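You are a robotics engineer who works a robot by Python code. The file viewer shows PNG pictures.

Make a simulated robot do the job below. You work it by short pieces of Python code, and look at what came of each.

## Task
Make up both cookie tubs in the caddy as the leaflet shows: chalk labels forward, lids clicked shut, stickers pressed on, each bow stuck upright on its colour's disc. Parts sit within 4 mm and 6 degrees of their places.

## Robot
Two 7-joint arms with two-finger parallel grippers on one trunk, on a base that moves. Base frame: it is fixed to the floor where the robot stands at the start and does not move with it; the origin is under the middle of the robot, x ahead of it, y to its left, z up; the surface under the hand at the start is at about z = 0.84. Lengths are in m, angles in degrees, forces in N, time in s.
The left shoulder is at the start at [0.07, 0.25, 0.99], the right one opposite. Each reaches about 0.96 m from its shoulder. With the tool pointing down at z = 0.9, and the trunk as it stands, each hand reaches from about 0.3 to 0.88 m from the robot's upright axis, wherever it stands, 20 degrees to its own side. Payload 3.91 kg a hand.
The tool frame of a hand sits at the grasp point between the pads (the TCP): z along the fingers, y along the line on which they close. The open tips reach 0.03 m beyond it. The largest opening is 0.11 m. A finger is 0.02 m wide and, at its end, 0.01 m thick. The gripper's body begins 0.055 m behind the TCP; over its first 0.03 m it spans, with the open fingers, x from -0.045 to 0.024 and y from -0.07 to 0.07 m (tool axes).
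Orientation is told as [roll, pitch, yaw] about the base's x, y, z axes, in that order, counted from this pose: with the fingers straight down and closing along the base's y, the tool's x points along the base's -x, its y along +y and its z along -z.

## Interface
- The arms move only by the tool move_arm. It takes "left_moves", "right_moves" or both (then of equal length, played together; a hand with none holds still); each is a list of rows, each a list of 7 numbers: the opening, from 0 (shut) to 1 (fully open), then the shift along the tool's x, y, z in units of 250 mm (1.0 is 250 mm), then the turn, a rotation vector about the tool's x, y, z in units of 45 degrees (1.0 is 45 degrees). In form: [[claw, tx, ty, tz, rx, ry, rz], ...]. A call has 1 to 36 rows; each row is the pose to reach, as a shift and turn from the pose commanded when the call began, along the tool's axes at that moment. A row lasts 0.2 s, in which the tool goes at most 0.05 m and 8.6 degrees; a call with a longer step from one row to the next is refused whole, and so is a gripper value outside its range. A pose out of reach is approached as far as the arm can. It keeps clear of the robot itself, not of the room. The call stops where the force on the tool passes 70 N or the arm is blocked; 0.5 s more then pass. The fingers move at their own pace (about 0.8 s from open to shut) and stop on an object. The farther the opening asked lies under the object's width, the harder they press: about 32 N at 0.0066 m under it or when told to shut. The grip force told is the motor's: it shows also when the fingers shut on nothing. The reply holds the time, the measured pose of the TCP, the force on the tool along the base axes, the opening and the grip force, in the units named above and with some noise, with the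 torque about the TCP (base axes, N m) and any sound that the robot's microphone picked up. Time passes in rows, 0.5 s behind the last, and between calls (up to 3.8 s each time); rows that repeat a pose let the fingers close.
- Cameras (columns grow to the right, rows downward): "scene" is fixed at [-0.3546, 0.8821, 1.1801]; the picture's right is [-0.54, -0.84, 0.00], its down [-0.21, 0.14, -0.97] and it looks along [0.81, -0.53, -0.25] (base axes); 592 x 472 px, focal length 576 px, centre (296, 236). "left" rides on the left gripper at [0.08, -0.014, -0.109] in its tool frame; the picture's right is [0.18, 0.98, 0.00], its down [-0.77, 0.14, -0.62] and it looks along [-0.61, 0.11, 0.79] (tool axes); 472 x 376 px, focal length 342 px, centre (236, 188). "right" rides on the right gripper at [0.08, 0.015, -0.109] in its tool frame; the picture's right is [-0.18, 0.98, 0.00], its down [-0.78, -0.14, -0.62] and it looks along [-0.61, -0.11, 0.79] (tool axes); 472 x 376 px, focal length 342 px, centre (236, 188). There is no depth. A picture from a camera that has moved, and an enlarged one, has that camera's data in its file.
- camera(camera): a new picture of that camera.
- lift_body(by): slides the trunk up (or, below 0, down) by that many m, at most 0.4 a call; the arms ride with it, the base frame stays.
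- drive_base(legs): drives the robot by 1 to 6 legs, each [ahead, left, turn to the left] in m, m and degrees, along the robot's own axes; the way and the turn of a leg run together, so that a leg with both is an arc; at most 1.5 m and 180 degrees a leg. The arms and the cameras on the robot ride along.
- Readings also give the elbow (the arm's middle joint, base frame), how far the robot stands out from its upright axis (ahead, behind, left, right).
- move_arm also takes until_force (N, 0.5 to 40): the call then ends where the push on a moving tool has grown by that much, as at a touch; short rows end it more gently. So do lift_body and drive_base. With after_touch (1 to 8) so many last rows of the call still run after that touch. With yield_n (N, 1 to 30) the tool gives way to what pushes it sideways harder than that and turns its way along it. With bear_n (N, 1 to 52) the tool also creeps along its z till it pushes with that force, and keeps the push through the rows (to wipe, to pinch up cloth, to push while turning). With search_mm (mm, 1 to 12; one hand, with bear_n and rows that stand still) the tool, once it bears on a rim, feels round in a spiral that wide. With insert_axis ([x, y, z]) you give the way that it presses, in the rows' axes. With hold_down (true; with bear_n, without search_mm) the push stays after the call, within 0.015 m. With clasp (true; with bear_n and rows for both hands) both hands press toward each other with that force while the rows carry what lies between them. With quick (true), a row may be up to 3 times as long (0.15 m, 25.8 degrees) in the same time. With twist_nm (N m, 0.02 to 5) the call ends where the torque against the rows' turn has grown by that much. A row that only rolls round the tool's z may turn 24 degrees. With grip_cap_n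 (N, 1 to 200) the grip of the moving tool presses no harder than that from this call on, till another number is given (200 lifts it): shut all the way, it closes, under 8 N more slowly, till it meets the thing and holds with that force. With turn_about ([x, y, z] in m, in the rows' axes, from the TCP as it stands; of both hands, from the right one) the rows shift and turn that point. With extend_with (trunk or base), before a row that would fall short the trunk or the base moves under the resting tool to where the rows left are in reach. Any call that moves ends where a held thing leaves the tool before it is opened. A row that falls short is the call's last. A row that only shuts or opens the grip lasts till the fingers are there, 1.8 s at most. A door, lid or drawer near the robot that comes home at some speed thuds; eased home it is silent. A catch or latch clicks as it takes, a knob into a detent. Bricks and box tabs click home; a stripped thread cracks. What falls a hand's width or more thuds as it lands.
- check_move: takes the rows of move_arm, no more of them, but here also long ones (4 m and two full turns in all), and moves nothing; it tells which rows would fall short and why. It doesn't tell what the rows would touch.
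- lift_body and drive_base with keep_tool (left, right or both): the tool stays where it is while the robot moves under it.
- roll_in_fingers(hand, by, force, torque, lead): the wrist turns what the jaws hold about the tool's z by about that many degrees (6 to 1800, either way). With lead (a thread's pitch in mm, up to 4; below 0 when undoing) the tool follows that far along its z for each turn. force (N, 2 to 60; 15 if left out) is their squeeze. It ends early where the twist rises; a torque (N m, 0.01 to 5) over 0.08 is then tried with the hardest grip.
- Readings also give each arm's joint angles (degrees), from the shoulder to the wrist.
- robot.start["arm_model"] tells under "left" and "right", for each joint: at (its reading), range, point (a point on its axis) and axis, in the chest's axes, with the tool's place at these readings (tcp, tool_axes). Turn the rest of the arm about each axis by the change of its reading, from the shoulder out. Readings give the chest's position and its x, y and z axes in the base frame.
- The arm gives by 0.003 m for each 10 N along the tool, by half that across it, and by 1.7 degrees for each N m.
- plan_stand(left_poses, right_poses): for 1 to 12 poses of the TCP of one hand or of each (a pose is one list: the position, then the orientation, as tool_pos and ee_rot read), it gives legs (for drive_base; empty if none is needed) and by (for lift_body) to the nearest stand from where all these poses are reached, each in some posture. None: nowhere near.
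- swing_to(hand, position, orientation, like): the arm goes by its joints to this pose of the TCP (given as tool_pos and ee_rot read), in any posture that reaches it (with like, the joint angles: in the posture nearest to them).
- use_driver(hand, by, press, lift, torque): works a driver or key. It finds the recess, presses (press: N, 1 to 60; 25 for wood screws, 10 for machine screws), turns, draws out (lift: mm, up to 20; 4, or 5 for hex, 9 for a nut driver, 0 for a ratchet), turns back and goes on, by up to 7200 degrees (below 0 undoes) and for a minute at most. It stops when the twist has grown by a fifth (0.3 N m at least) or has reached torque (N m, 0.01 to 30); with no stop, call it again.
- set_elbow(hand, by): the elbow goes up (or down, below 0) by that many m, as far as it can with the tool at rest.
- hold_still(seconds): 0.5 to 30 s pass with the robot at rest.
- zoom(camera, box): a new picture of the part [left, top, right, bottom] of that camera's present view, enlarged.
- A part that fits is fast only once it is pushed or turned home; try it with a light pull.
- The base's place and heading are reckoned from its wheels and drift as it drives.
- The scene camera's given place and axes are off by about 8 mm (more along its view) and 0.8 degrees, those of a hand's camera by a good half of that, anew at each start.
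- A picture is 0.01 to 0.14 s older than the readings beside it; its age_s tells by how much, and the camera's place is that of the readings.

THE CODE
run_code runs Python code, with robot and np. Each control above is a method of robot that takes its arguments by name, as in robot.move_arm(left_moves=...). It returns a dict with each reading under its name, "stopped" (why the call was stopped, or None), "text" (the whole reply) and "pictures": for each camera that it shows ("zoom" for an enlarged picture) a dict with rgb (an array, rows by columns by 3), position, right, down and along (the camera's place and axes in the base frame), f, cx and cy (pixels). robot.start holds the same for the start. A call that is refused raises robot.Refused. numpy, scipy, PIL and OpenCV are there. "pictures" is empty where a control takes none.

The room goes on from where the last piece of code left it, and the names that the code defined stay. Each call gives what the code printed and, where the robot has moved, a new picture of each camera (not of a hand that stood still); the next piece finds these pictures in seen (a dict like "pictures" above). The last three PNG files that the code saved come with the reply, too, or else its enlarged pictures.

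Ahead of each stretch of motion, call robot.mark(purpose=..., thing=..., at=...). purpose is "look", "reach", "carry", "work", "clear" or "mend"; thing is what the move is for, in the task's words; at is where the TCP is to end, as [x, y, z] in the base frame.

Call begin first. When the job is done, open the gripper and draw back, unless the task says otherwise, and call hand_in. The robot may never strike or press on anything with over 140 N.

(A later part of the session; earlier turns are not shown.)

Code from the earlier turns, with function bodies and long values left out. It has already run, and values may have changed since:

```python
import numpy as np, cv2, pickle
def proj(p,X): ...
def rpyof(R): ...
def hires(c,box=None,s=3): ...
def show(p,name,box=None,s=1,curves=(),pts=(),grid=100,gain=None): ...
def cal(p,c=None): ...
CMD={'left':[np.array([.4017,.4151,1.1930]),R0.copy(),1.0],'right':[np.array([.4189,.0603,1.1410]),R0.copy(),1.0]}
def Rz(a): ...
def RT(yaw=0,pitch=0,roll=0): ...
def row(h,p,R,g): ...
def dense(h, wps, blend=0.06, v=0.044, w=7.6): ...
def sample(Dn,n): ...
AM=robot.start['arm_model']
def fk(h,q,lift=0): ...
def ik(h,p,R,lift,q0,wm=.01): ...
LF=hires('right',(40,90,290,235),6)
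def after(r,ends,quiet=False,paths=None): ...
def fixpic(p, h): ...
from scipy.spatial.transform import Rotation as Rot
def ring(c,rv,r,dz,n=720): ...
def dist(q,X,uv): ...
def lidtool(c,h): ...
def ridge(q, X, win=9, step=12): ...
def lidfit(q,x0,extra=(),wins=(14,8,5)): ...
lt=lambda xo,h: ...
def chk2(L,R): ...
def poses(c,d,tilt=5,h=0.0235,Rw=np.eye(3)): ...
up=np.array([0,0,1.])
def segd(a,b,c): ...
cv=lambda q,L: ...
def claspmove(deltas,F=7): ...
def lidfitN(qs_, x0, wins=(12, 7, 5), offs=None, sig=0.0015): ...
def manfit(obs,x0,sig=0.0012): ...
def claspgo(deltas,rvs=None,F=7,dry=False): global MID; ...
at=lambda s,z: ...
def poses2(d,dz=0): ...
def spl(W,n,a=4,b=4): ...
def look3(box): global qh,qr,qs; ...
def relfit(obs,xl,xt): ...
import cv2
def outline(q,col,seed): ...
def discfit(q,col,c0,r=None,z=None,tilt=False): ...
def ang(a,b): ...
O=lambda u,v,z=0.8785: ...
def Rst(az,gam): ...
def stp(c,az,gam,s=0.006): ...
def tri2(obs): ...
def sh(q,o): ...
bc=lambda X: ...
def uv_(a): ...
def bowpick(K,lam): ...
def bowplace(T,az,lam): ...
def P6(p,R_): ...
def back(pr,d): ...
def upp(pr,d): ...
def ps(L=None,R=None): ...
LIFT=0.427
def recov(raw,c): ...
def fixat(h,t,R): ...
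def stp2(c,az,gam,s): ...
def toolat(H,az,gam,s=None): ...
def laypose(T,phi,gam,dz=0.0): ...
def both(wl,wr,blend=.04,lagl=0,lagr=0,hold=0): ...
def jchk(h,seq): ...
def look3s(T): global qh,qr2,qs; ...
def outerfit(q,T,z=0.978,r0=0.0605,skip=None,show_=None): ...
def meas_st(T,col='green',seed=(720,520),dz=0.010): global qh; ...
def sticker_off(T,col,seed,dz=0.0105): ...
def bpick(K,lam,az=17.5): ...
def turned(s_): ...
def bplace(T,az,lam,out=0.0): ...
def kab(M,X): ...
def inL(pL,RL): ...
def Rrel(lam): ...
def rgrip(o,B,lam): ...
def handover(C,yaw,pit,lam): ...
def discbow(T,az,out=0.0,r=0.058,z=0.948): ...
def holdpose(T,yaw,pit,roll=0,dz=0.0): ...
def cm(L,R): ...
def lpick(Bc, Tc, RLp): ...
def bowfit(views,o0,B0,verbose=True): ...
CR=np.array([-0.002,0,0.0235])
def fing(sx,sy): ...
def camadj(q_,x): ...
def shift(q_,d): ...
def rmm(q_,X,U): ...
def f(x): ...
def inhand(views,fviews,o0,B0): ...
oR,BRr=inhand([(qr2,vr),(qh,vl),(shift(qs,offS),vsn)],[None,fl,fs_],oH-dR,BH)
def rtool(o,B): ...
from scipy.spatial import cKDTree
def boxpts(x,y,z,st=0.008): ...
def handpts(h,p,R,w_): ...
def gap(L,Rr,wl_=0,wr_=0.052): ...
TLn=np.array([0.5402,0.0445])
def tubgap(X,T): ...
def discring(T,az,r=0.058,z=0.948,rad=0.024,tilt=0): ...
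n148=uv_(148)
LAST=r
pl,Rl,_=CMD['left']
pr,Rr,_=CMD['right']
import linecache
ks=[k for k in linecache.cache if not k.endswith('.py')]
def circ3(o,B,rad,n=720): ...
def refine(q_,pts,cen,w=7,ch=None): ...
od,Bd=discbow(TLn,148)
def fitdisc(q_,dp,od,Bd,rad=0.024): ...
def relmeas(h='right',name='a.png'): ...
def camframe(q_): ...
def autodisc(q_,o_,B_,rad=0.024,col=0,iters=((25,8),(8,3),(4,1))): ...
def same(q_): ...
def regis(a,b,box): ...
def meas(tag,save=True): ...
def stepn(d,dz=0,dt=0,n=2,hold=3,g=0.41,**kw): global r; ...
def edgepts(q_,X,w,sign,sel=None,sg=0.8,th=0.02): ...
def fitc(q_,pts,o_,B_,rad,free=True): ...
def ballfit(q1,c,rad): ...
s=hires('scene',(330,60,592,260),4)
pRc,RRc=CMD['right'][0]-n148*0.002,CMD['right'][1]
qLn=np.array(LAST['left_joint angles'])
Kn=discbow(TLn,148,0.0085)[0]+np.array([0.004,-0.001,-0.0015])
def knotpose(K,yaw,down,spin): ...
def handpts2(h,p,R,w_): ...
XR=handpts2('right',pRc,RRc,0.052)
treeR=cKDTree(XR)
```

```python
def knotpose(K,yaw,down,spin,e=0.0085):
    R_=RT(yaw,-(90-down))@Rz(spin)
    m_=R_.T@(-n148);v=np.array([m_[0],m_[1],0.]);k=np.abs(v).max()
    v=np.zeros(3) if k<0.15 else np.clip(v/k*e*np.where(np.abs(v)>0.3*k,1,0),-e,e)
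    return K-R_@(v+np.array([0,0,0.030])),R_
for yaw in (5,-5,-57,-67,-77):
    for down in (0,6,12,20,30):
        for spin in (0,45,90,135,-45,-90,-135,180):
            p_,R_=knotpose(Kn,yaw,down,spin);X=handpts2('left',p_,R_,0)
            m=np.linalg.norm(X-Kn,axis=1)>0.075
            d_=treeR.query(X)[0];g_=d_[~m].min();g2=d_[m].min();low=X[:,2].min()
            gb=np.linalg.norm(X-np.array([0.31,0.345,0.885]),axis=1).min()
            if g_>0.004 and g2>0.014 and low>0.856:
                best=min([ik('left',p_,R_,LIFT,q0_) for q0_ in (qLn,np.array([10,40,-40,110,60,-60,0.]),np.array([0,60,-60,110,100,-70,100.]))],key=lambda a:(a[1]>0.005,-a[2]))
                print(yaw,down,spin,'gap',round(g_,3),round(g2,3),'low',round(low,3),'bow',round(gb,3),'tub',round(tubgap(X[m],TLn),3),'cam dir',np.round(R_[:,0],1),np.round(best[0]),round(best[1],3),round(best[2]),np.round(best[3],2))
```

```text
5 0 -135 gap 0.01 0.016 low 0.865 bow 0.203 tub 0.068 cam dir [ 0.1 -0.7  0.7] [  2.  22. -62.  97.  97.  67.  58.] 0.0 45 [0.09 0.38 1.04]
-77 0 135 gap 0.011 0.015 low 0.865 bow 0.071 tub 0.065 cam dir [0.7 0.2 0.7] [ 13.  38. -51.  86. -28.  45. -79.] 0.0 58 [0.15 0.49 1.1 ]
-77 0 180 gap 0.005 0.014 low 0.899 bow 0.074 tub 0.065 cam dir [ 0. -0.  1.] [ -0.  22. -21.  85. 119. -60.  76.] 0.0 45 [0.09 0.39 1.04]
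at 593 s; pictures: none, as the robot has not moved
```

```python
src=np.float32([(229,102),(812,189),(776,443),(205,399)])
for asp in (0.5,):
    Wd,Hd=1200,int(1200*asp)
    Hm=cv2.getPerspectiveTransform(src,np.float32([(Wd+50,Hd+50),(50,Hd+50),(50,50),(Wd+50,50)]))
    im=cv2.warpPerspective(LF['rgb'],Hm,(Wd+100,Hd+100),flags=cv2.INTER_CUBIC)
show({'rgb':im},'a.png')
ql=cal(fixpic(hires('left',None,2),'left'),'left');show(ql,'b.png')
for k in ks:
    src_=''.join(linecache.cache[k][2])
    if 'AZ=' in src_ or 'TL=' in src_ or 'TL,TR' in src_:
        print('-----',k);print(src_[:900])
```

```text
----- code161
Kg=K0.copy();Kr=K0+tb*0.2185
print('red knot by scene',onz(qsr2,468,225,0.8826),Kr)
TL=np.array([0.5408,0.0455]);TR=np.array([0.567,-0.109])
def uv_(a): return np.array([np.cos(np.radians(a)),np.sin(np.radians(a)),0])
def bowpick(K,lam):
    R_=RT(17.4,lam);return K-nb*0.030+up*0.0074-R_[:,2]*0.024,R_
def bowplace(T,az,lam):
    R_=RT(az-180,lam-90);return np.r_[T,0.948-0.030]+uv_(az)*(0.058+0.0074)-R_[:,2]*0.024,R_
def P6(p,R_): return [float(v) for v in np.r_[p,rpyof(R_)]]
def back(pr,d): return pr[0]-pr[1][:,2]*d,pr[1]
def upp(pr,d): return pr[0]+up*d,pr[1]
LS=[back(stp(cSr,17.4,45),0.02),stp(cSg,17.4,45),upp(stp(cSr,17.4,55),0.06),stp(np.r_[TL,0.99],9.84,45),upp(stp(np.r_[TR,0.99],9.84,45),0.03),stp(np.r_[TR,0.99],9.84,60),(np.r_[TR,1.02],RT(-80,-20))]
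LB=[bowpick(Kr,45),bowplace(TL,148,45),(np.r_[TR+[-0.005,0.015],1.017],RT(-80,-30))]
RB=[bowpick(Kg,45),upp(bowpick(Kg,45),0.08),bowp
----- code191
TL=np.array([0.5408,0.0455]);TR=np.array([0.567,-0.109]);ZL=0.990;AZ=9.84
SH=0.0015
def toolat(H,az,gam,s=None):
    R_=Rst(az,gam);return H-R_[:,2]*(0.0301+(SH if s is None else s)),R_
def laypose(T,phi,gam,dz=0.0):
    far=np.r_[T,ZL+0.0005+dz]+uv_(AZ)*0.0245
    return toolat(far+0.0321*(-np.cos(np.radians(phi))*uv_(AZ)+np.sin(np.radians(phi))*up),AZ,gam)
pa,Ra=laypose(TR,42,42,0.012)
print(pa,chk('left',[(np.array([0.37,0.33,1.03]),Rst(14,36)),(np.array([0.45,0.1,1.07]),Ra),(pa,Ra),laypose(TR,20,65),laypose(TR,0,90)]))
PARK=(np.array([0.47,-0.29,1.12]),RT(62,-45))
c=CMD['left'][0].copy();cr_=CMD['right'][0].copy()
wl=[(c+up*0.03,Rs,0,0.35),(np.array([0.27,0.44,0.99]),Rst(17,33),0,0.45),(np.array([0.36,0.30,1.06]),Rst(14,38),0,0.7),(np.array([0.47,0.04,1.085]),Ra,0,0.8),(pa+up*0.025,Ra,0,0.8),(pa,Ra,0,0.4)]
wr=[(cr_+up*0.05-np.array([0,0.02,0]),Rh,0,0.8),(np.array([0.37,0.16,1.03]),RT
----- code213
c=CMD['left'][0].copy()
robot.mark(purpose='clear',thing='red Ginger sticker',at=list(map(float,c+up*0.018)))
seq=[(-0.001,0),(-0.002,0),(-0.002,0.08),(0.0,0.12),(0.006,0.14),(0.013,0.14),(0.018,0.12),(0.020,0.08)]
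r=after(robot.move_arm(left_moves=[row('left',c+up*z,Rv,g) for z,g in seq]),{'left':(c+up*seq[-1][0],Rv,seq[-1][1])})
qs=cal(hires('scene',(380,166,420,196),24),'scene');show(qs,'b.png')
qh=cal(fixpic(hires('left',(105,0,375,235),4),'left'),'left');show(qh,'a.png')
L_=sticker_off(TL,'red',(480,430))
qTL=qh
at 593 s; pictures: a.png, b.png
```

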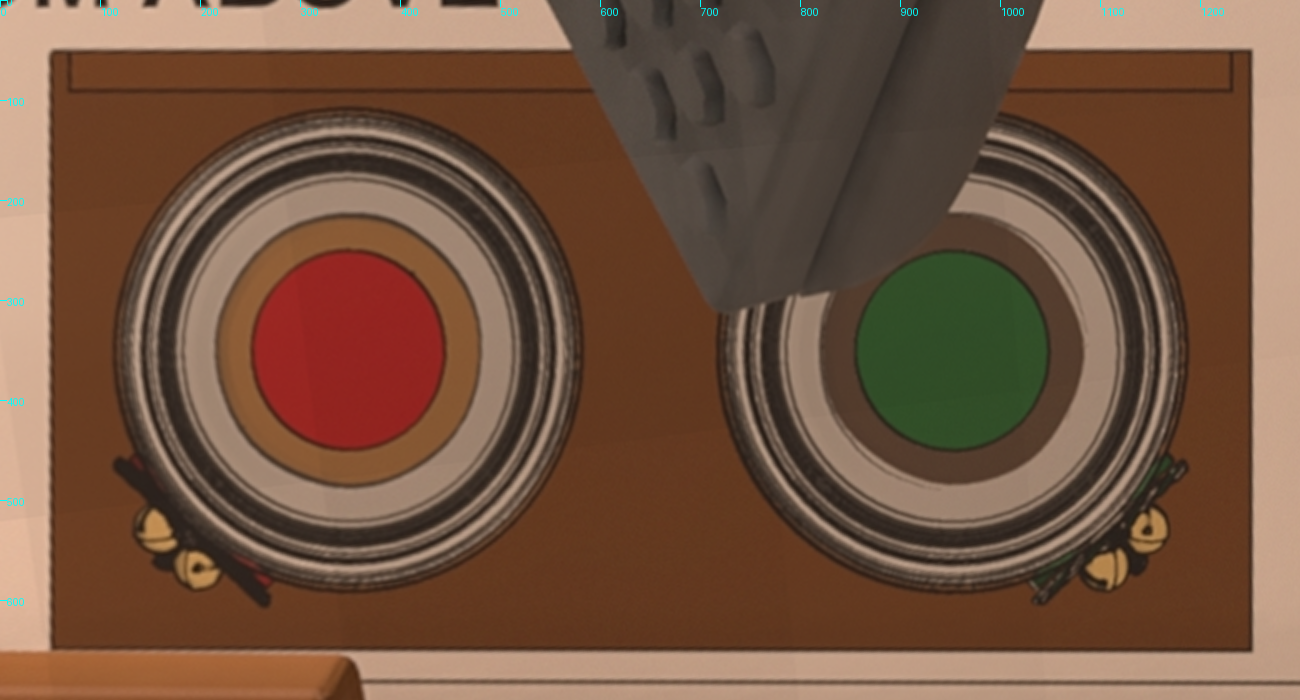

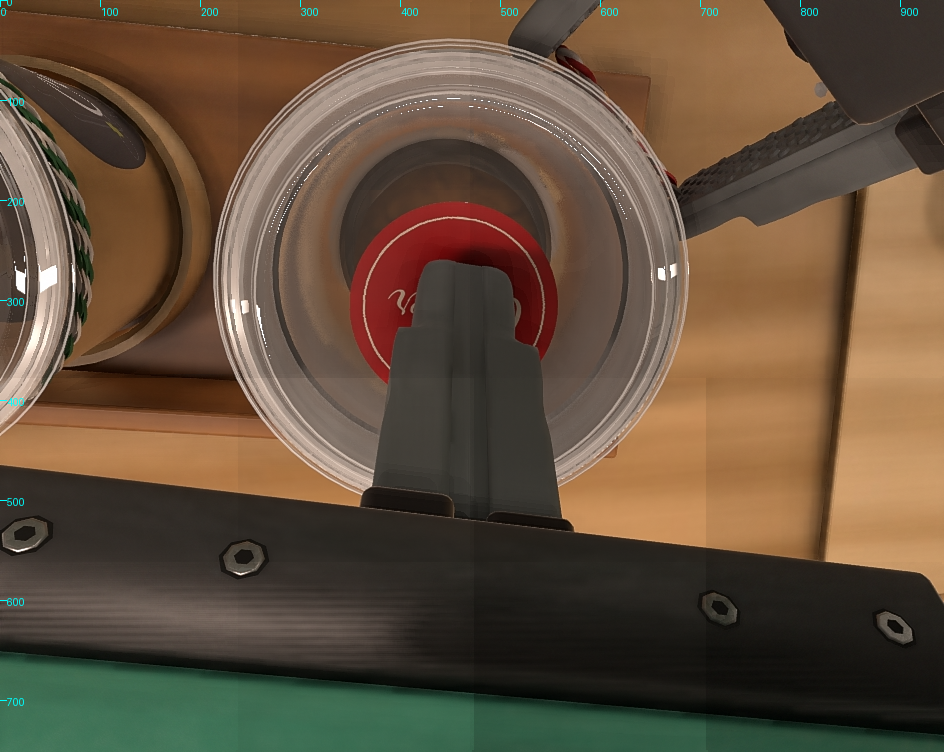

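```python
def knotpose(K,yaw,down,spin,w_):
    R_=RT(yaw,-(90-down))@Rz(spin)
    sg=-np.sign(R_[:,1]@Bd[:,1])
    return K-R_@np.array([0,sg*(w_/2+0.004),0.030]),R_
for w_ in (0.08,0.108):
  for yaw in (-32,-42,-52):
    for down in (0,6,12):
        for spin in (180,165,-165):
            p_,R_=knotpose(Kn,yaw,down,spin,w_);X=handpts2('left',p_,R_,w_)
            m=np.linalg.norm(X-Kn,axis=1)>0.06
            d_=treeR.query(X)[0];g_=d_[~m].min();g2=d_[m].min();low=X[:,2].min()
            gb=np.linalg.norm(X-np.array([0.31,0.345,0.885]),axis=1).min()
            if g_>0.004 and g2>0.016 and low>0.856:
                best=min([ik('left',p_,R_,LIFT,q0_) for q0_ in (qLn,np.array([0,22,-21,85,119,-60,76.]))],key=lambda a:(a[1]>0.005,-a[2]))
                print(w_,yaw,down,spin,'gap',round(g_,3),round(g2,3),'low',round(low,3),'bow',round(gb,3),'tub',round(tubgap(X[m],TLn),3),np.round(best[0]),round(best[1],3),round(best[2]),np.round(best[3],2),np.round(p_,3))
print(qLn)
```

```text
0.08 -32 0 165 gap 0.018 0.017 low 0.874 bow 0.054 tub 0.04 [-18.   5.  -7.  96. 117. -27.  78.] 0.0 28 [-0.03  0.28  1.03] [0.485 0.131 0.935]
0.08 -42 0 180 gap 0.019 0.018 low 0.899 bow 0.025 tub 0.036 [-13.  15. -13.  95. 120. -29.  68.] 0.0 38 [0.   0.34 1.03] [0.495 0.132 0.946]
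0.08 -42 0 165 gap 0.017 0.021 low 0.874 bow 0.017 tub 0.032 [-13.  11. -10.  93. 117. -33.  83.] 0.0 34 [0.   0.32 1.03] [0.494 0.13  0.935]
0.08 -52 0 180 gap 0.015 0.019 low 0.899 bow 0.026 tub 0.026 [ -7.  20. -17.  91. 122. -37.  71.] 0.0 42 [0.04 0.38 1.04] [0.504 0.129 0.946]
0.08 -52 0 165 gap 0.013 0.022 low 0.874 bow 0.02 tub 0.022 [ -7.  20. -18.  89. 125. -37.  83.] 0.0 39 [0.04 0.38 1.04] [0.503 0.129 0.935]
0.108 -32 0 165 gap 0.018 0.024 low 0.87 bow 0.041 tub 0.059 [-17.   6.  -7.  95. 119. -27.  77.] 0.0 29 [-0.02  0.29  1.03] [0.492 0.142 0.931]
0.108 -42 0 180 gap 0.019 0.024 low 0.899 bow 0.02 tub 0.059 [-12.  15. -12.  94. 120. -31.  69.] 0.0 38 [0.01 0.35 1.03] [0.504 0.142 0.946]
0.108 -42 0 165 gap 0.017 0.025 low 0.87 bow 0.011 tub 0.053 [-11.  14. -12.  92. 122. -32.  80.] 0.0 37 [0.01 0.34 1.03] [0.503 0.14  0.931]
0.108 -52 0 180 gap 0.015 0.027 low 0.899 bow 0.03 tub 0.048 [ -5.  22. -19.  90. 127. -36.  69.] 0.0 37 [0.06 0.39 1.04] [0.515 0.138 0.946]
0.108 -52 0 165 gap 0.013 0.03 low 0.87 bow 0.021 tub 0.043 [ -6.  19. -16.  87. 123. -39.  83.] 0.0 41 [0.05 0.37 1.04] [0.513 0.137 0.931]
0.108 -52 6 165 gap 0.013 0.019 low 0.879 bow 0.039 tub 0.045 [ -4.  26. -23.  91. 122. -30.  90.] 0.0 42 [0.06 0.41 1.05] [0.513 0.138 0.935]
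[ 58.7  17.4 -74.1  78.   79.4 -98.3  63.1]
at 593 s; pictures: none, as the robot has not moved
```

```python
c_=CMD['right'][0].copy()
# contact at rest is about 1.5 mm in from here
tgt=c_-n148*0.0095+up*0.0006
Rfar=Rot.from_rotvec(Bd[:,1]*np.radians(-8)).as_matrix()@Rr
print(rpyof(Rfar))
far=c_+n148*0.12
wps=[(c_+n148*0.02,Rr,0.0,0.3),(far,Rfar,0.0,0.8),(c_+n148*0.02,Rr,0.0,0.8),(c_+n148*0.003,Rr,0.0,0.2),(tgt,Rr,0.0,0.05)]
Dr=dense('right',wps,0.002);sr=sample(Dr,int(np.ceil(Dr[0][-1]+1.7)));sr+=[sr[-1]]*8
print(len(sr),max((x[0]-c_)@n148 for x in sr));jchk('right',sr[::2])
rows=[row('right',*x) for x in sr];print(robot.check_move(right_moves=rows)['text'][:300])
```

```text
[  1.5198 -36.7227 -32.4706]
25 0.10528216294224099
right [(90, np.float64(0.0), 8), (91, np.float64(0.0), 12), (89, np.float64(0.0), 1), (91, np.float64(0.0), 8), (90, np.float64(0.0), 8), (90, np.float64(0.0), 9), (90, np.float64(0.0), 16), (90, np.float64(0.0), 17), (90, np.float64(0.0), 17), (90, np.float64(0.0), 17), (90, np.float64(0.0), 17), (90, np.float64(0.0), 17), (90, np.float64(0.0), 17)]
every row is in reach
at 593 s; pictures: scene
```

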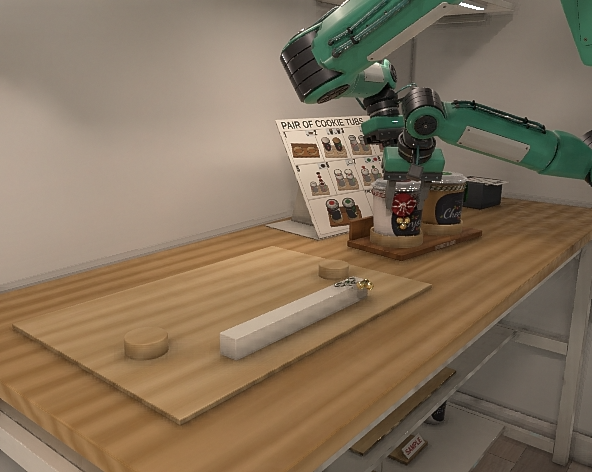

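```python
i=int(np.argmax([(x[0]-c_)@n148 for x in sr]))
sr=sr[:i+1]+[(far,Rfar,0.0)]*2+sr[i+1:]
st=[np.linalg.norm(a[0]-b[0]) for a,b in zip(sr[:-1],sr[1:])];print(np.round(st,3));assert max(st)<0.05
rows=[row('right',*x) for x in sr];t=robot.check_move(right_moves=rows)['text'];assert 'every row' in t,t
robot.mark(purpose='mend',thing='red bow',at=list(map(float,tgt)))
r=after(robot.move_arm(right_moves=rows,grip_cap_n=28),{'right':sr[-1]});meas('press')
```

```text
[0.009 0.023 0.034 0.034 0.015 0.    0.021 0.034 0.034 0.017 0.009 0.004 0.002 0.002 0.002 0.002 0.002 0.001 0.    0.    0.    0.    0.    0.
 0.    0.   ]
right pos [0.4814 0.0814 0.974 ] rot [1.1, -28.4, -32.1] err mm [-4.8  3.6  1.4] [-0.1  0.4  0.2] F [-10.2, 5.4, 2.0] T [0.1, 0.2, -0.1] open 0.0517 grip 23.0 q [64.1, 0.4, -104.5, 90.8, 40.6, -94.6, 130.5]
clock: 599.7 | right joints allow a turn about the tool's z of: [90.0, -320.0] | stopped: None
press F(u,t,n) [ 1.61 -0.46 11.7 ] disc [ 0.28 -1.32  3.92] 0.56 bow px [ -4.48 -13.51] | label [-0.04 -5.12] knot [-4.17 -8.  ]
at 600 s; pictures: scene, right, a.png, c.png
```

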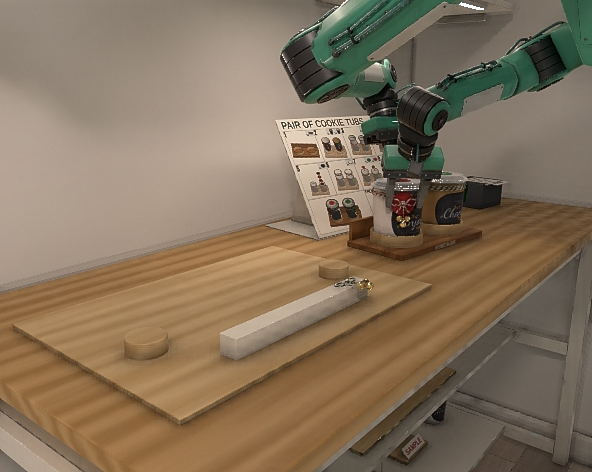

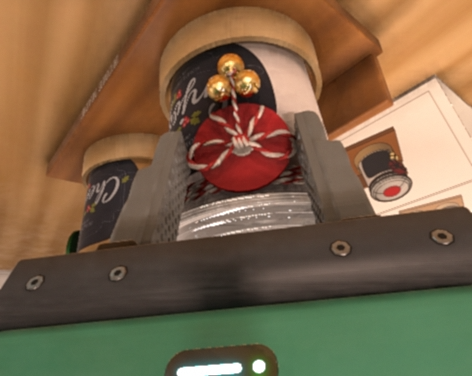

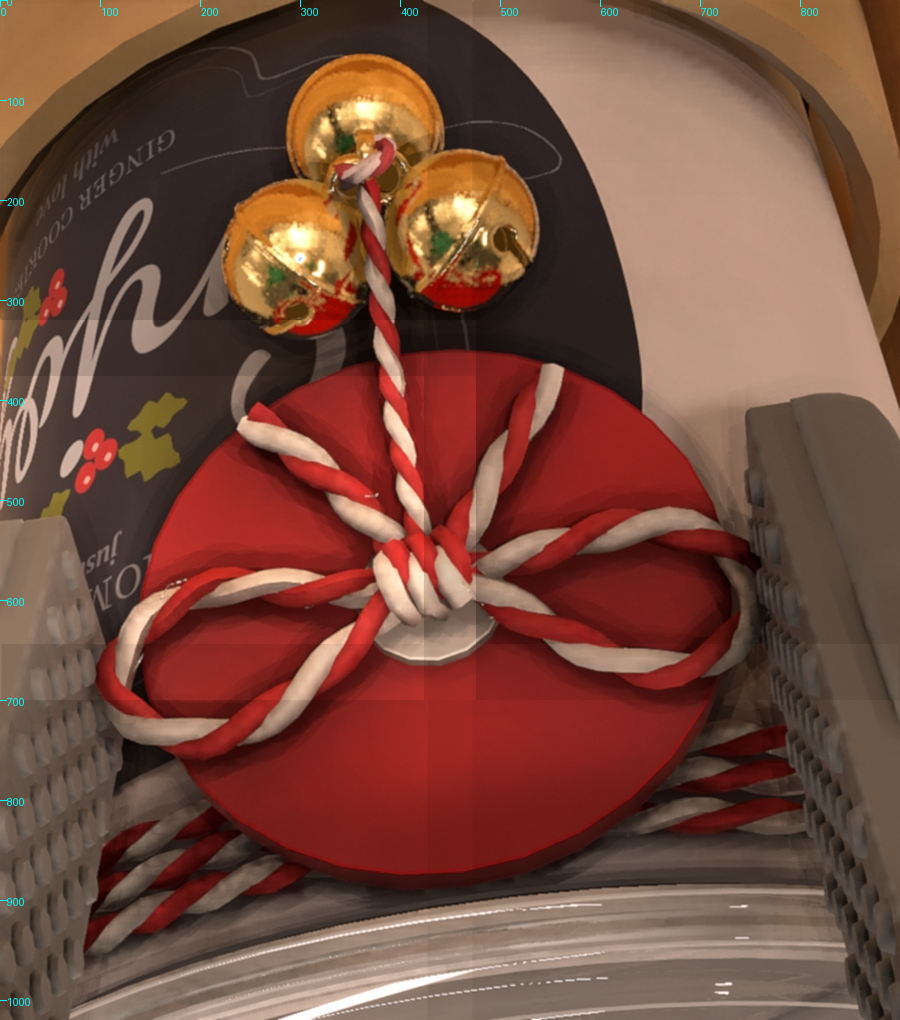

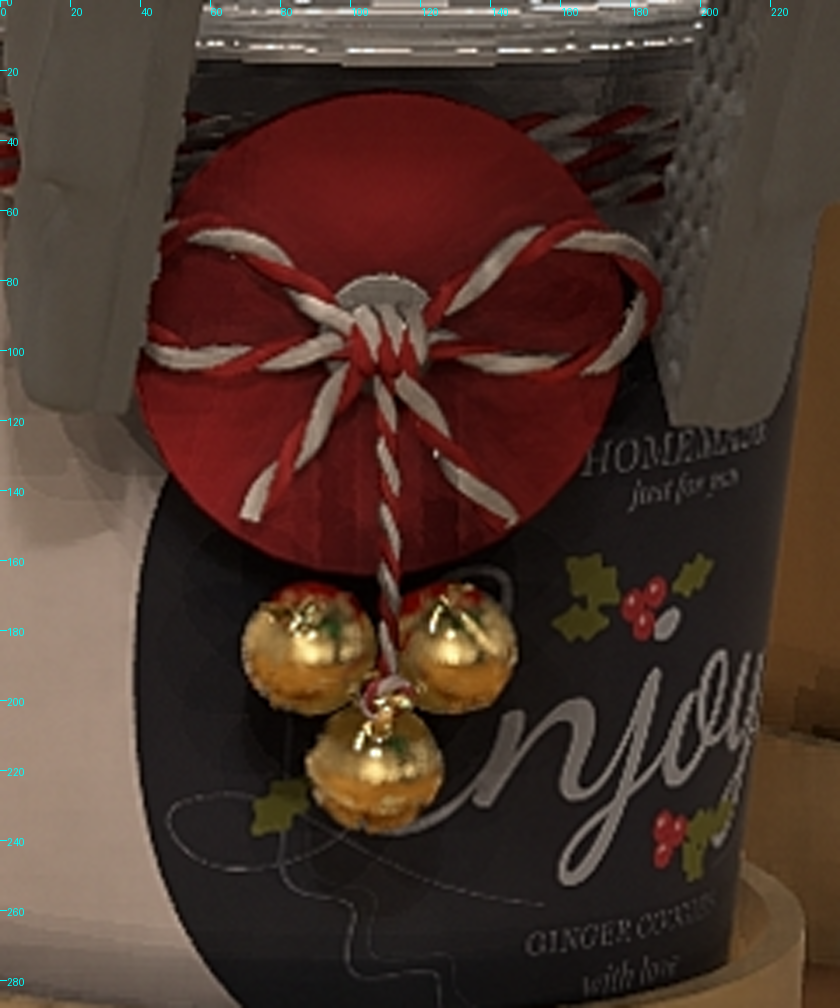

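```python
c_=CMD['right'][0].copy()
ds=[-0.0013,-0.0025]+[-0.0025]*5+[0,0.002,0.0035,0.0045,0.0045,0.0045]
sr=[(c_+n148*d,Rr,0.0) for d in ds]
robot.mark(purpose='work',thing='red bow',at=list(map(float,sr[-1][0])))
r=after(robot.move_arm(right_moves=[row('right',*x) for x in sr]),{'right':sr[-1]});CMD['right'][0]=sr[-1][0].copy();meas('ease',save=False)
stepn(0.0022,-0.0004,0,n=4,hold=3,g=0.0,grip_cap_n=2);meas('s1',save=False)
stepn(0.0013,-0.0002,0,n=2,hold=3,g=0.0);meas('s2')
```

```text
right pos [0.4815 0.0817 0.9737] rot [1.3, -28.9, -32.1] err mm [-0.9  1.5  1.1] [-0.2 -0.1  0.3] F [-3.1, 1.7, 0.2] T [0.06, 0.05, 0.08] open 0.0517 grip 23.3 q [63.9, 0.2, -104.6, 90.8, 40.1, -95.0, 130.6]
clock: 602.4 | right joints allow a turn about the tool's z of: [90.0, -320.0] | stopped: None
ease F(u,t,n) [1.44 0.51 3.26] disc [ 0.51 -1.31  4.48] 0.84 bow px [ -4.25 -14.21] | label [-1.1  -4.46] knot [-5.33 -7.31]
right pos [0.4802 0.0826 0.9724] rot [1.3, -28.9, -32.1] err mm [-0.4  1.2  0.2] [-0.2 -0.1  0.3] F [0.2, -0.4, 0.1] T [-0.02, -0.02, 0.0] open 0.0526 grip 4.1 q [63.7, 0.0, -104.7, 90.6, 39.9, -95.1, 130.7]
clock: 604.2 | right joints allow a turn about the tool's z of: [90.0, -320.0] | stopped: None
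s1 F(u,t,n) [ 0.42 -0.08  0.04] disc [ 0.26 -1.81  3.34] 0.59 bow px [ -4.73 -15.06] | label [-0.04 -1.53] knot [-5.78 -1.87]
right pos [0.4784 0.0842 0.9712] rot [1.3, -28.9, -32.1] err mm [-1.1  2.1 -0.8] [-0.2 -0.1  0.3] F [0.3, -0.5, -0.4] T [0.01, 0.0, 0.02] open 0.0526 grip 3.4 q [63.6, -0.1, -104.7, 90.6, 39.8, -95.1, 130.8]
clock: 605.3 | right joints allow a turn about the tool's z of: [90.0, -320.0] | stopped: None
s2 F(u,t,n) [ 0.18 -0.29  0.16] disc [ 1.09 -1.79  1.98] 0.5 bow px [ -4.72 -15.01] | label [-0.19 -1.2 ] knot [-4.81  1.43]
at 605 s; pictures: scene, a.png, c.png
```

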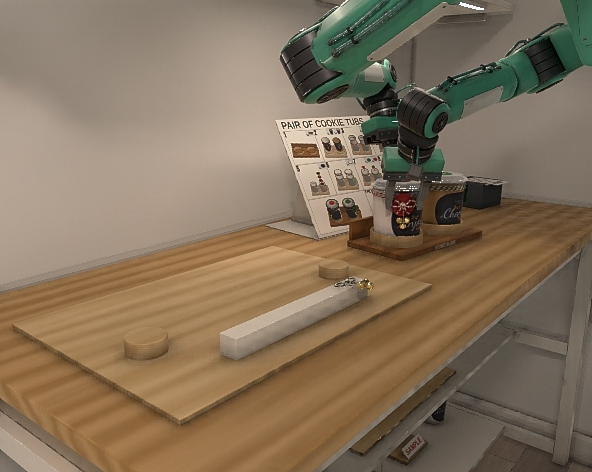

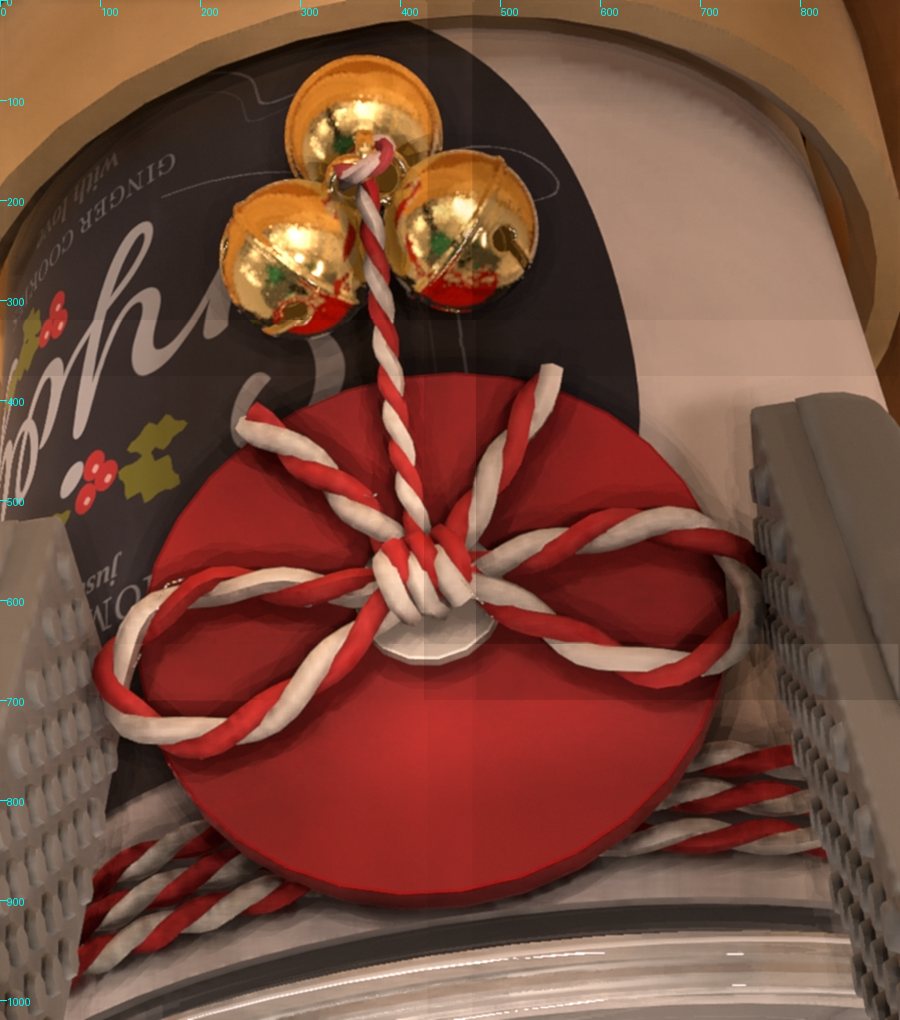

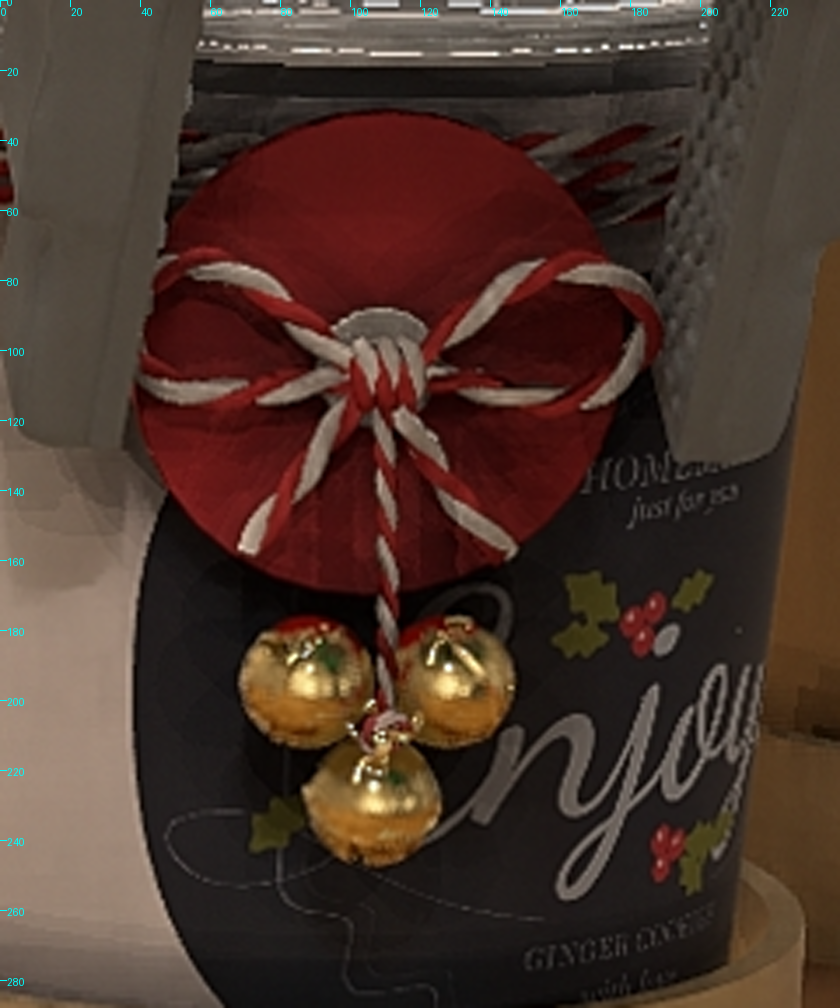

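```python
pRc,RRc=CMD['right'][0]+np.array([0.0025,0,-0.001]),CMD['right'][1]
XR=handpts2('right',pRc,RRc,0.052);treeR=cKDTree(XR)
ob_=pRc+RRc@oR+n148*0.003
Kn=ob_+n148*0.0085;print(Kn)
qLn=np.array(LAST['left_joint angles']);qRn=np.array(LAST['right_joint angles'])
pk,Rk=knotpose(Kn,-50,2,180,0.108)
qk,e,m,el=ik('left',pk,Rk,LIFT,np.array([0,22,-21,85,119,-60,76.]));print(pk,np.round(qk),e,m,el)
for s_ in np.linspace(0,1,11):
    a,B_,J=fk('left',qLn+(qk-qLn)*s_,LIFT);print(round(s_,1),np.round(a,3),np.round(B_[:,2],2),np.round(B_[:,0],2),np.round(J[3],2),np.round(J[5],2))
print(np.degrees(Rot.from_matrix(Rl.T@Rk).magnitude()))
print(np.round(fk('right',qRn,LIFT)[2],3))
```

```text
[0.4883 0.0795 0.9464]
[0.5134 0.1397 0.9475] [ -9.  12.  -8.  92. 107. -42.  80.] 2.1636661565665074e-05 35.313212162108194 [0.0311 0.3315 1.0273]
0.0 [0.552 0.042 1.027] [-0.37 -0.05 -0.93] [-0.93 -0.08  0.37] [0.4  0.35 1.22] [0.62 0.05 1.2 ]
0.1 [0.53  0.005 1.016] [-0.41 -0.26 -0.87] [-0.89 -0.09  0.45] [0.38 0.35 1.18] [0.61 0.06 1.18]
0.2 [ 0.513 -0.025  1.013] [-0.43 -0.47 -0.77] [-0.84 -0.11  0.54] [0.35 0.35 1.15] [0.59 0.06 1.16]
0.3 [ 0.503 -0.045  1.015] [-0.41 -0.65 -0.64] [-0.77 -0.13  0.62] [0.32 0.34 1.12] [0.58 0.08 1.14]
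0.4 [ 0.501 -0.055  1.019] [-0.34 -0.8  -0.49] [-0.69 -0.14  0.71] [0.29 0.34 1.09] [0.57 0.1  1.11]
0.5 [ 0.504 -0.052  1.02 ] [-0.23 -0.91 -0.35] [-0.59 -0.15  0.79] [0.25 0.34 1.07] [0.55 0.12 1.09]
0.6 [ 0.511 -0.037  1.018] [-0.09 -0.97 -0.22] [-0.47 -0.15  0.87] [0.21 0.34 1.05] [0.53 0.15 1.06]
0.7 [ 0.519 -0.01   1.009] [ 0.09 -0.99 -0.11] [-0.35 -0.14  0.93] [0.17 0.34 1.04] [0.5  0.18 1.03]
0.8 [0.524 0.029 0.994] [ 0.28 -0.96 -0.05] [-0.22 -0.11  0.97] [0.12 0.33 1.03] [0.47 0.21 1.  ]
0.9 [0.523 0.08  0.973] [ 0.47 -0.88 -0.02] [-0.1  -0.07  0.99] [0.08 0.33 1.03] [0.43 0.25 0.98]
1.0 [0.513 0.14  0.947] [ 0.64 -0.77 -0.03] [ 0.02 -0.03  1.  ] [0.03 0.33 1.03] [0.39 0.29 0.95]
133.93270074433238
[[ 0.071 -0.176  1.417]
 [ 0.071 -0.251  1.417]
 [ 0.179 -0.251  1.364]
 [ 0.427 -0.231  1.235]
 [ 0.43  -0.116  1.2  ]
 [ 0.399  0.127  1.144]
 [ 0.422  0.114  1.096]]
at 605 s; pictures: none, as the robot has not moved
```

```python
def Rq(s_): return fk('left',qLn+(qk-qLn)*s_,LIFT)[1]
cl=np.array(LAST['left_tool_pos'])
pre=pk-Rk[:,2]*0.022
wl=[(np.array([0.552,0.047,1.035]),Rl,0.0,0.35),(np.array([0.575,0.11,1.06]),Rq(0.12),0.1,0.9),(np.array([0.565,0.235,1.04]),Rq(0.5),0.6,1.0),(np.array([0.51,0.225,0.965]),Rq(0.88),0.98,1.0),(pk-Rk[:,2]*0.05,Rk,0.98,0.7),(pre,Rk,0.98,0.3)]
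Dl=dense('left',wl,0.03);sl=sample(Dl,int(np.ceil(Dl[0][-1]+1.7)));print(len(sl))
q_=qLn.copy()
def seg(a,b,n=20): return a+(b-a)*np.linspace(0,1,n)[:,None]
JR=fk('right',qRn,LIFT)[2];armR=cKDTree(np.vstack([seg(JR[3],JR[5]),seg(JR[5],JR[6])]))
for p_,R_,g_ in sl:
    X=handpts2('left',p_,R_,g_*0.11);q_,e,m,el=ik('left',p_,R_,LIFT,q_);J=fk('left',q_,LIFT)[2];A_=seg(J[3],J[5])
    print(np.round(p_,3),round(g_,2),'gapR',round(treeR.query(X)[0].min(),3),'armR',round(armR.query(np.vstack([X,A_]))[0].min(),3),'tub',round(tubgap(X,TLn),3),'low',round(X[:,2].min(),3),'xmax',round(X[:,0].max(),3),'bow',round(np.linalg.norm(np.vstack([X,A_])-np.array([0.31,0.345,0.885]),axis=1).min(),3),np.round(q_),round(e,3),round(m))
rowsL=[row('left',*x) for x in sl];print(robot.check_move(left_moves=rowsL)['text'][:500])
```

```text
26
[0.55  0.045 1.01 ] 0.0 gapR 0.03 armR 0.08 tub -0.012 low 0.978 xmax 0.695 bow 0.374 [ 71.  19. -96.  77.  95. -84.  63.] 0.0 31
[0.551 0.046 1.022] 0.0 gapR 0.036 armR 0.077 tub -0.0 low 0.99 xmax 0.695 bow 0.38 [ 72.  19. -96.  78.  96. -84.  64.] 0.0 31
[0.554 0.053 1.036] 0.01 gapR 0.041 armR 0.08 tub 0.014 low 1.004 xmax 0.699 bow 0.383 [ 73.  20. -96.  79.  98. -84.  63.] 0.0 31
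[0.563 0.077 1.047] 0.05 gapR 0.039 armR 0.097 tub 0.024 low 1.014 xmax 0.714 bow 0.374 [ 72.  25. -92.  80. 101. -83.  60.] 0.0 32
[0.571 0.103 1.055] 0.09 gapR 0.03 armR 0.115 tub 0.033 low 1.022 xmax 0.727 bow 0.365 [ 70.  29. -88.  79. 104. -83.  56.] 0.0 32
[0.573 0.123 1.057] 0.15 gapR 0.021 armR 0.125 tub 0.04 low 1.022 xmax 0.731 bow 0.351 [ 67.  33. -84.  79. 107. -83.  54.] 0.0 32
[0.573 0.14  1.055] 0.22 gapR 0.02 armR 0.133 tub 0.045 low 1.019 xmax 0.731 bow 0.336 [ 63.  35. -79.  79. 110. -82.  54.] 0.0 33
[0.571 0.157 1.052] 0.29 gapR 0.025 armR 0.142 tub 0.051 low 1.015 xmax 0.726 bow 0.319 [ 58.  38. -73.  78. 112. -82.  53.] 0.0 33
[0.57  0.175 1.05 ] 0.36 gapR 0.033 armR 0.145 tub 0.061 low 1.011 xmax 0.719 bow 0.304 [ 53.  40. -66.  77. 115. -82.  52.] 0.0 33
[0.568 0.192 1.047] 0.43 gapR 0.042 armR 0.15 tub 0.073 low 1.008 xmax 0.709 bow 0.289 [ 47.  41. -59.  76. 117. -83.  52.] 0.0 32
[0.567 0.21  1.044] 0.5 gapR 0.054 armR 0.156 tub 0.086 low 1.003 xmax 0.697 bow 0.275 [ 41.  41. -51.  75. 118. -84.  52.] 0.0 31
[0.564 0.223 1.039] 0.57 gapR 0.061 armR 0.16 tub 0.097 low 0.99 xmax 0.68 bow 0.26 [ 35.  40. -43.  74. 119. -85.  52.] 0.0 30
[0.559 0.229 1.032] 0.63 gapR 0.059 armR 0.16 tub 0.102 low 0.978 xmax 0.664 bow 0.244 [ 29.  39. -35.  75. 119. -84.  54.] 0.0 31
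[0.553 0.232 1.024] 0.68 gapR 0.053 armR 0.158 tub 0.104 low 0.968 xmax 0.649 bow 0.228 [ 23.  37. -28.  76. 118. -82.  58.] 0.0 33
[0.546 0.232 1.014] 0.73 gapR 0.045 armR 0.154 tub 0.103 low 0.956 xmax 0.631 bow 0.209 [ 17.  34. -21.  78. 116. -80.  61.] 0.0 35
[0.538 0.23  1.004] 0.78 gapR 0.039 armR 0.151 tub 0.099 low 0.945 xmax 0.616 bow 0.185 [ 11.  31. -15.  80. 115. -78.  65.] 0.0 37
[0.531 0.229 0.994] 0.84 gapR 0.036 armR 0.149 tub 0.095 low 0.935 xmax 0.601 bow 0.159 [  7.  28.  -9.  81. 113. -76.  67.] 0.0 39
[0.523 0.227 0.983] 0.89 gapR 0.036 armR 0.148 tub 0.091 low 0.926 xmax 0.589 bow 0.134 [  3.  24.  -5.  83. 112. -73.  70.] 0.0 42
[0.516 0.224 0.974] 0.94 gapR 0.037 armR 0.146 tub 0.086 low 0.919 xmax 0.585 bow 0.113 [ -1.  21.  -1.  85. 111. -69.  73.] 0.0 44
[0.509 0.219 0.967] 0.98 gapR 0.04 armR 0.144 tub 0.079 low 0.914 xmax 0.58 bow 0.1 [ -5.  18.   1.  87. 110. -65.  75.] 0.0 41
[0.5   0.208 0.959] 0.98 gapR 0.039 armR 0.142 tub 0.07 low 0.909 xmax 0.57 bow 0.074 [ -8.  16.   1.  90. 109. -60.  76.] 0.0 39
[0.491 0.194 0.954] 0.98 gapR 0.032 armR 0.14 tub 0.059 low 0.908 xmax 0.561 bow 0.049 [-11.  14.   0.  93. 108. -54.  78.] 0.0 37
[0.485 0.18  0.95 ] 0.98 gapR 0.021 armR 0.134 tub 0.049 low 0.906 xmax 0.553 bow 0.031 [-13.  13.  -2.  95. 108. -48.  80.] 0.0 36
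[0.49  0.168 0.949] 0.98 gapR 0.021 armR 0.123 tub 0.037 low 0.905 xmax 0.558 bow 0.028 [-13.  13.  -3.  95. 108. -46.  80.] 0.0 36
[0.496 0.16  0.948] 0.98 gapR 0.018 armR 0.116 tub 0.027 low 0.905 xmax 0.564 bow 0.028 [-12.  13.  -5.  94. 108. -45.  80.] 0.0 36
[0.499 0.157 0.948] 0.98 gapR 0.017 armR 0.113 tub 0.022 low 0.905 xmax 0.568 bow 0.029 [-11.  13.  -5.  94. 108. -44.  80.] 0.0 36
every row is in reach
at 605 s; pictures: scene
```

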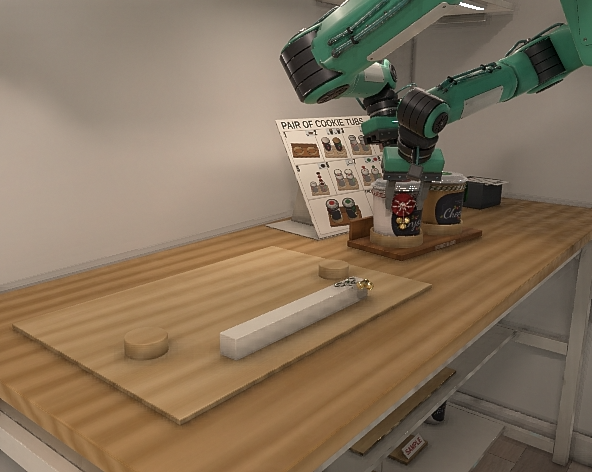

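```python
c_=CMD['right'][0].copy()
sr=[(c_+n148*0.003*min(1,(i+1)/2),Rr,0.0) for i in range(len(sl))]
robot.mark(purpose='mend',thing='red bow, fingertip to its knot',at=list(map(float,pk)))
r=after(robot.move_arm(left_moves=rowsL,right_moves=[row('right',*x) for x in sr],grip_cap_n=28),{'left':sl[-1],'right':sr[-1]})
qr=cal(fixpic(hires('right',(60,20,420,320),3),'right'),'right');ql=cal(fixpic(hires('left',(0,0,472,290),2.5),'left'),'left')
pl_,Rl_=CMD['left'][:2];w_=r['left_opening'];sg=-np.sign(Rl_[:,1]@Bd[:,1])
tipc=np.array([pl_+Rl_@np.array([sx*0.0096,sg*(w_/2+e),0.030]) for sx in(1,-1) for e in (0,0.009)])
show(qr,'a.png',pts=proj(qr,np.vstack([tipc,Kn])));show(ql,'b.png',pts=proj(ql,np.vstack([tipc,Kn])))
s=hires('scene',(300,130,480,310),5);show(s,'c.png')
```

```text
left pos [0.498  0.158  0.9498] rot [-3.3, 87.9, 126.6] err mm [-1.3  1.5  1.6] [ 0.2 -0.  -0.1] F [0.2, 0.2, 0.2] T [-0.01, 0.02, -0.02] open 0.1074 grip 0.2 q [-6.3, 30.4, -25.3, 95.0, 138.0, -27.4, 63.0]
right pos [0.4775 0.0846 0.9714] rot [1.2, -28.9, -32.2] err mm [ 0.6  0.9 -0.6] [-0.3 -0.   0.1] F [-0.3, 0.5, -1.4] T [0.01, 0.01, -0.01] open 0.0519 grip 23.3 q [63.5, -0.2, -104.7, 91.0, 39.7, -95.6, 131.1]
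clock: 611.4 | left joints allow a turn about the tool's z of: [250.0, -120.0] | right joints allow a turn about the tool's z of: [80.0, -320.0] | stopped: None
at 611 s; pictures: scene, left, a.png, b.png, c.png
```

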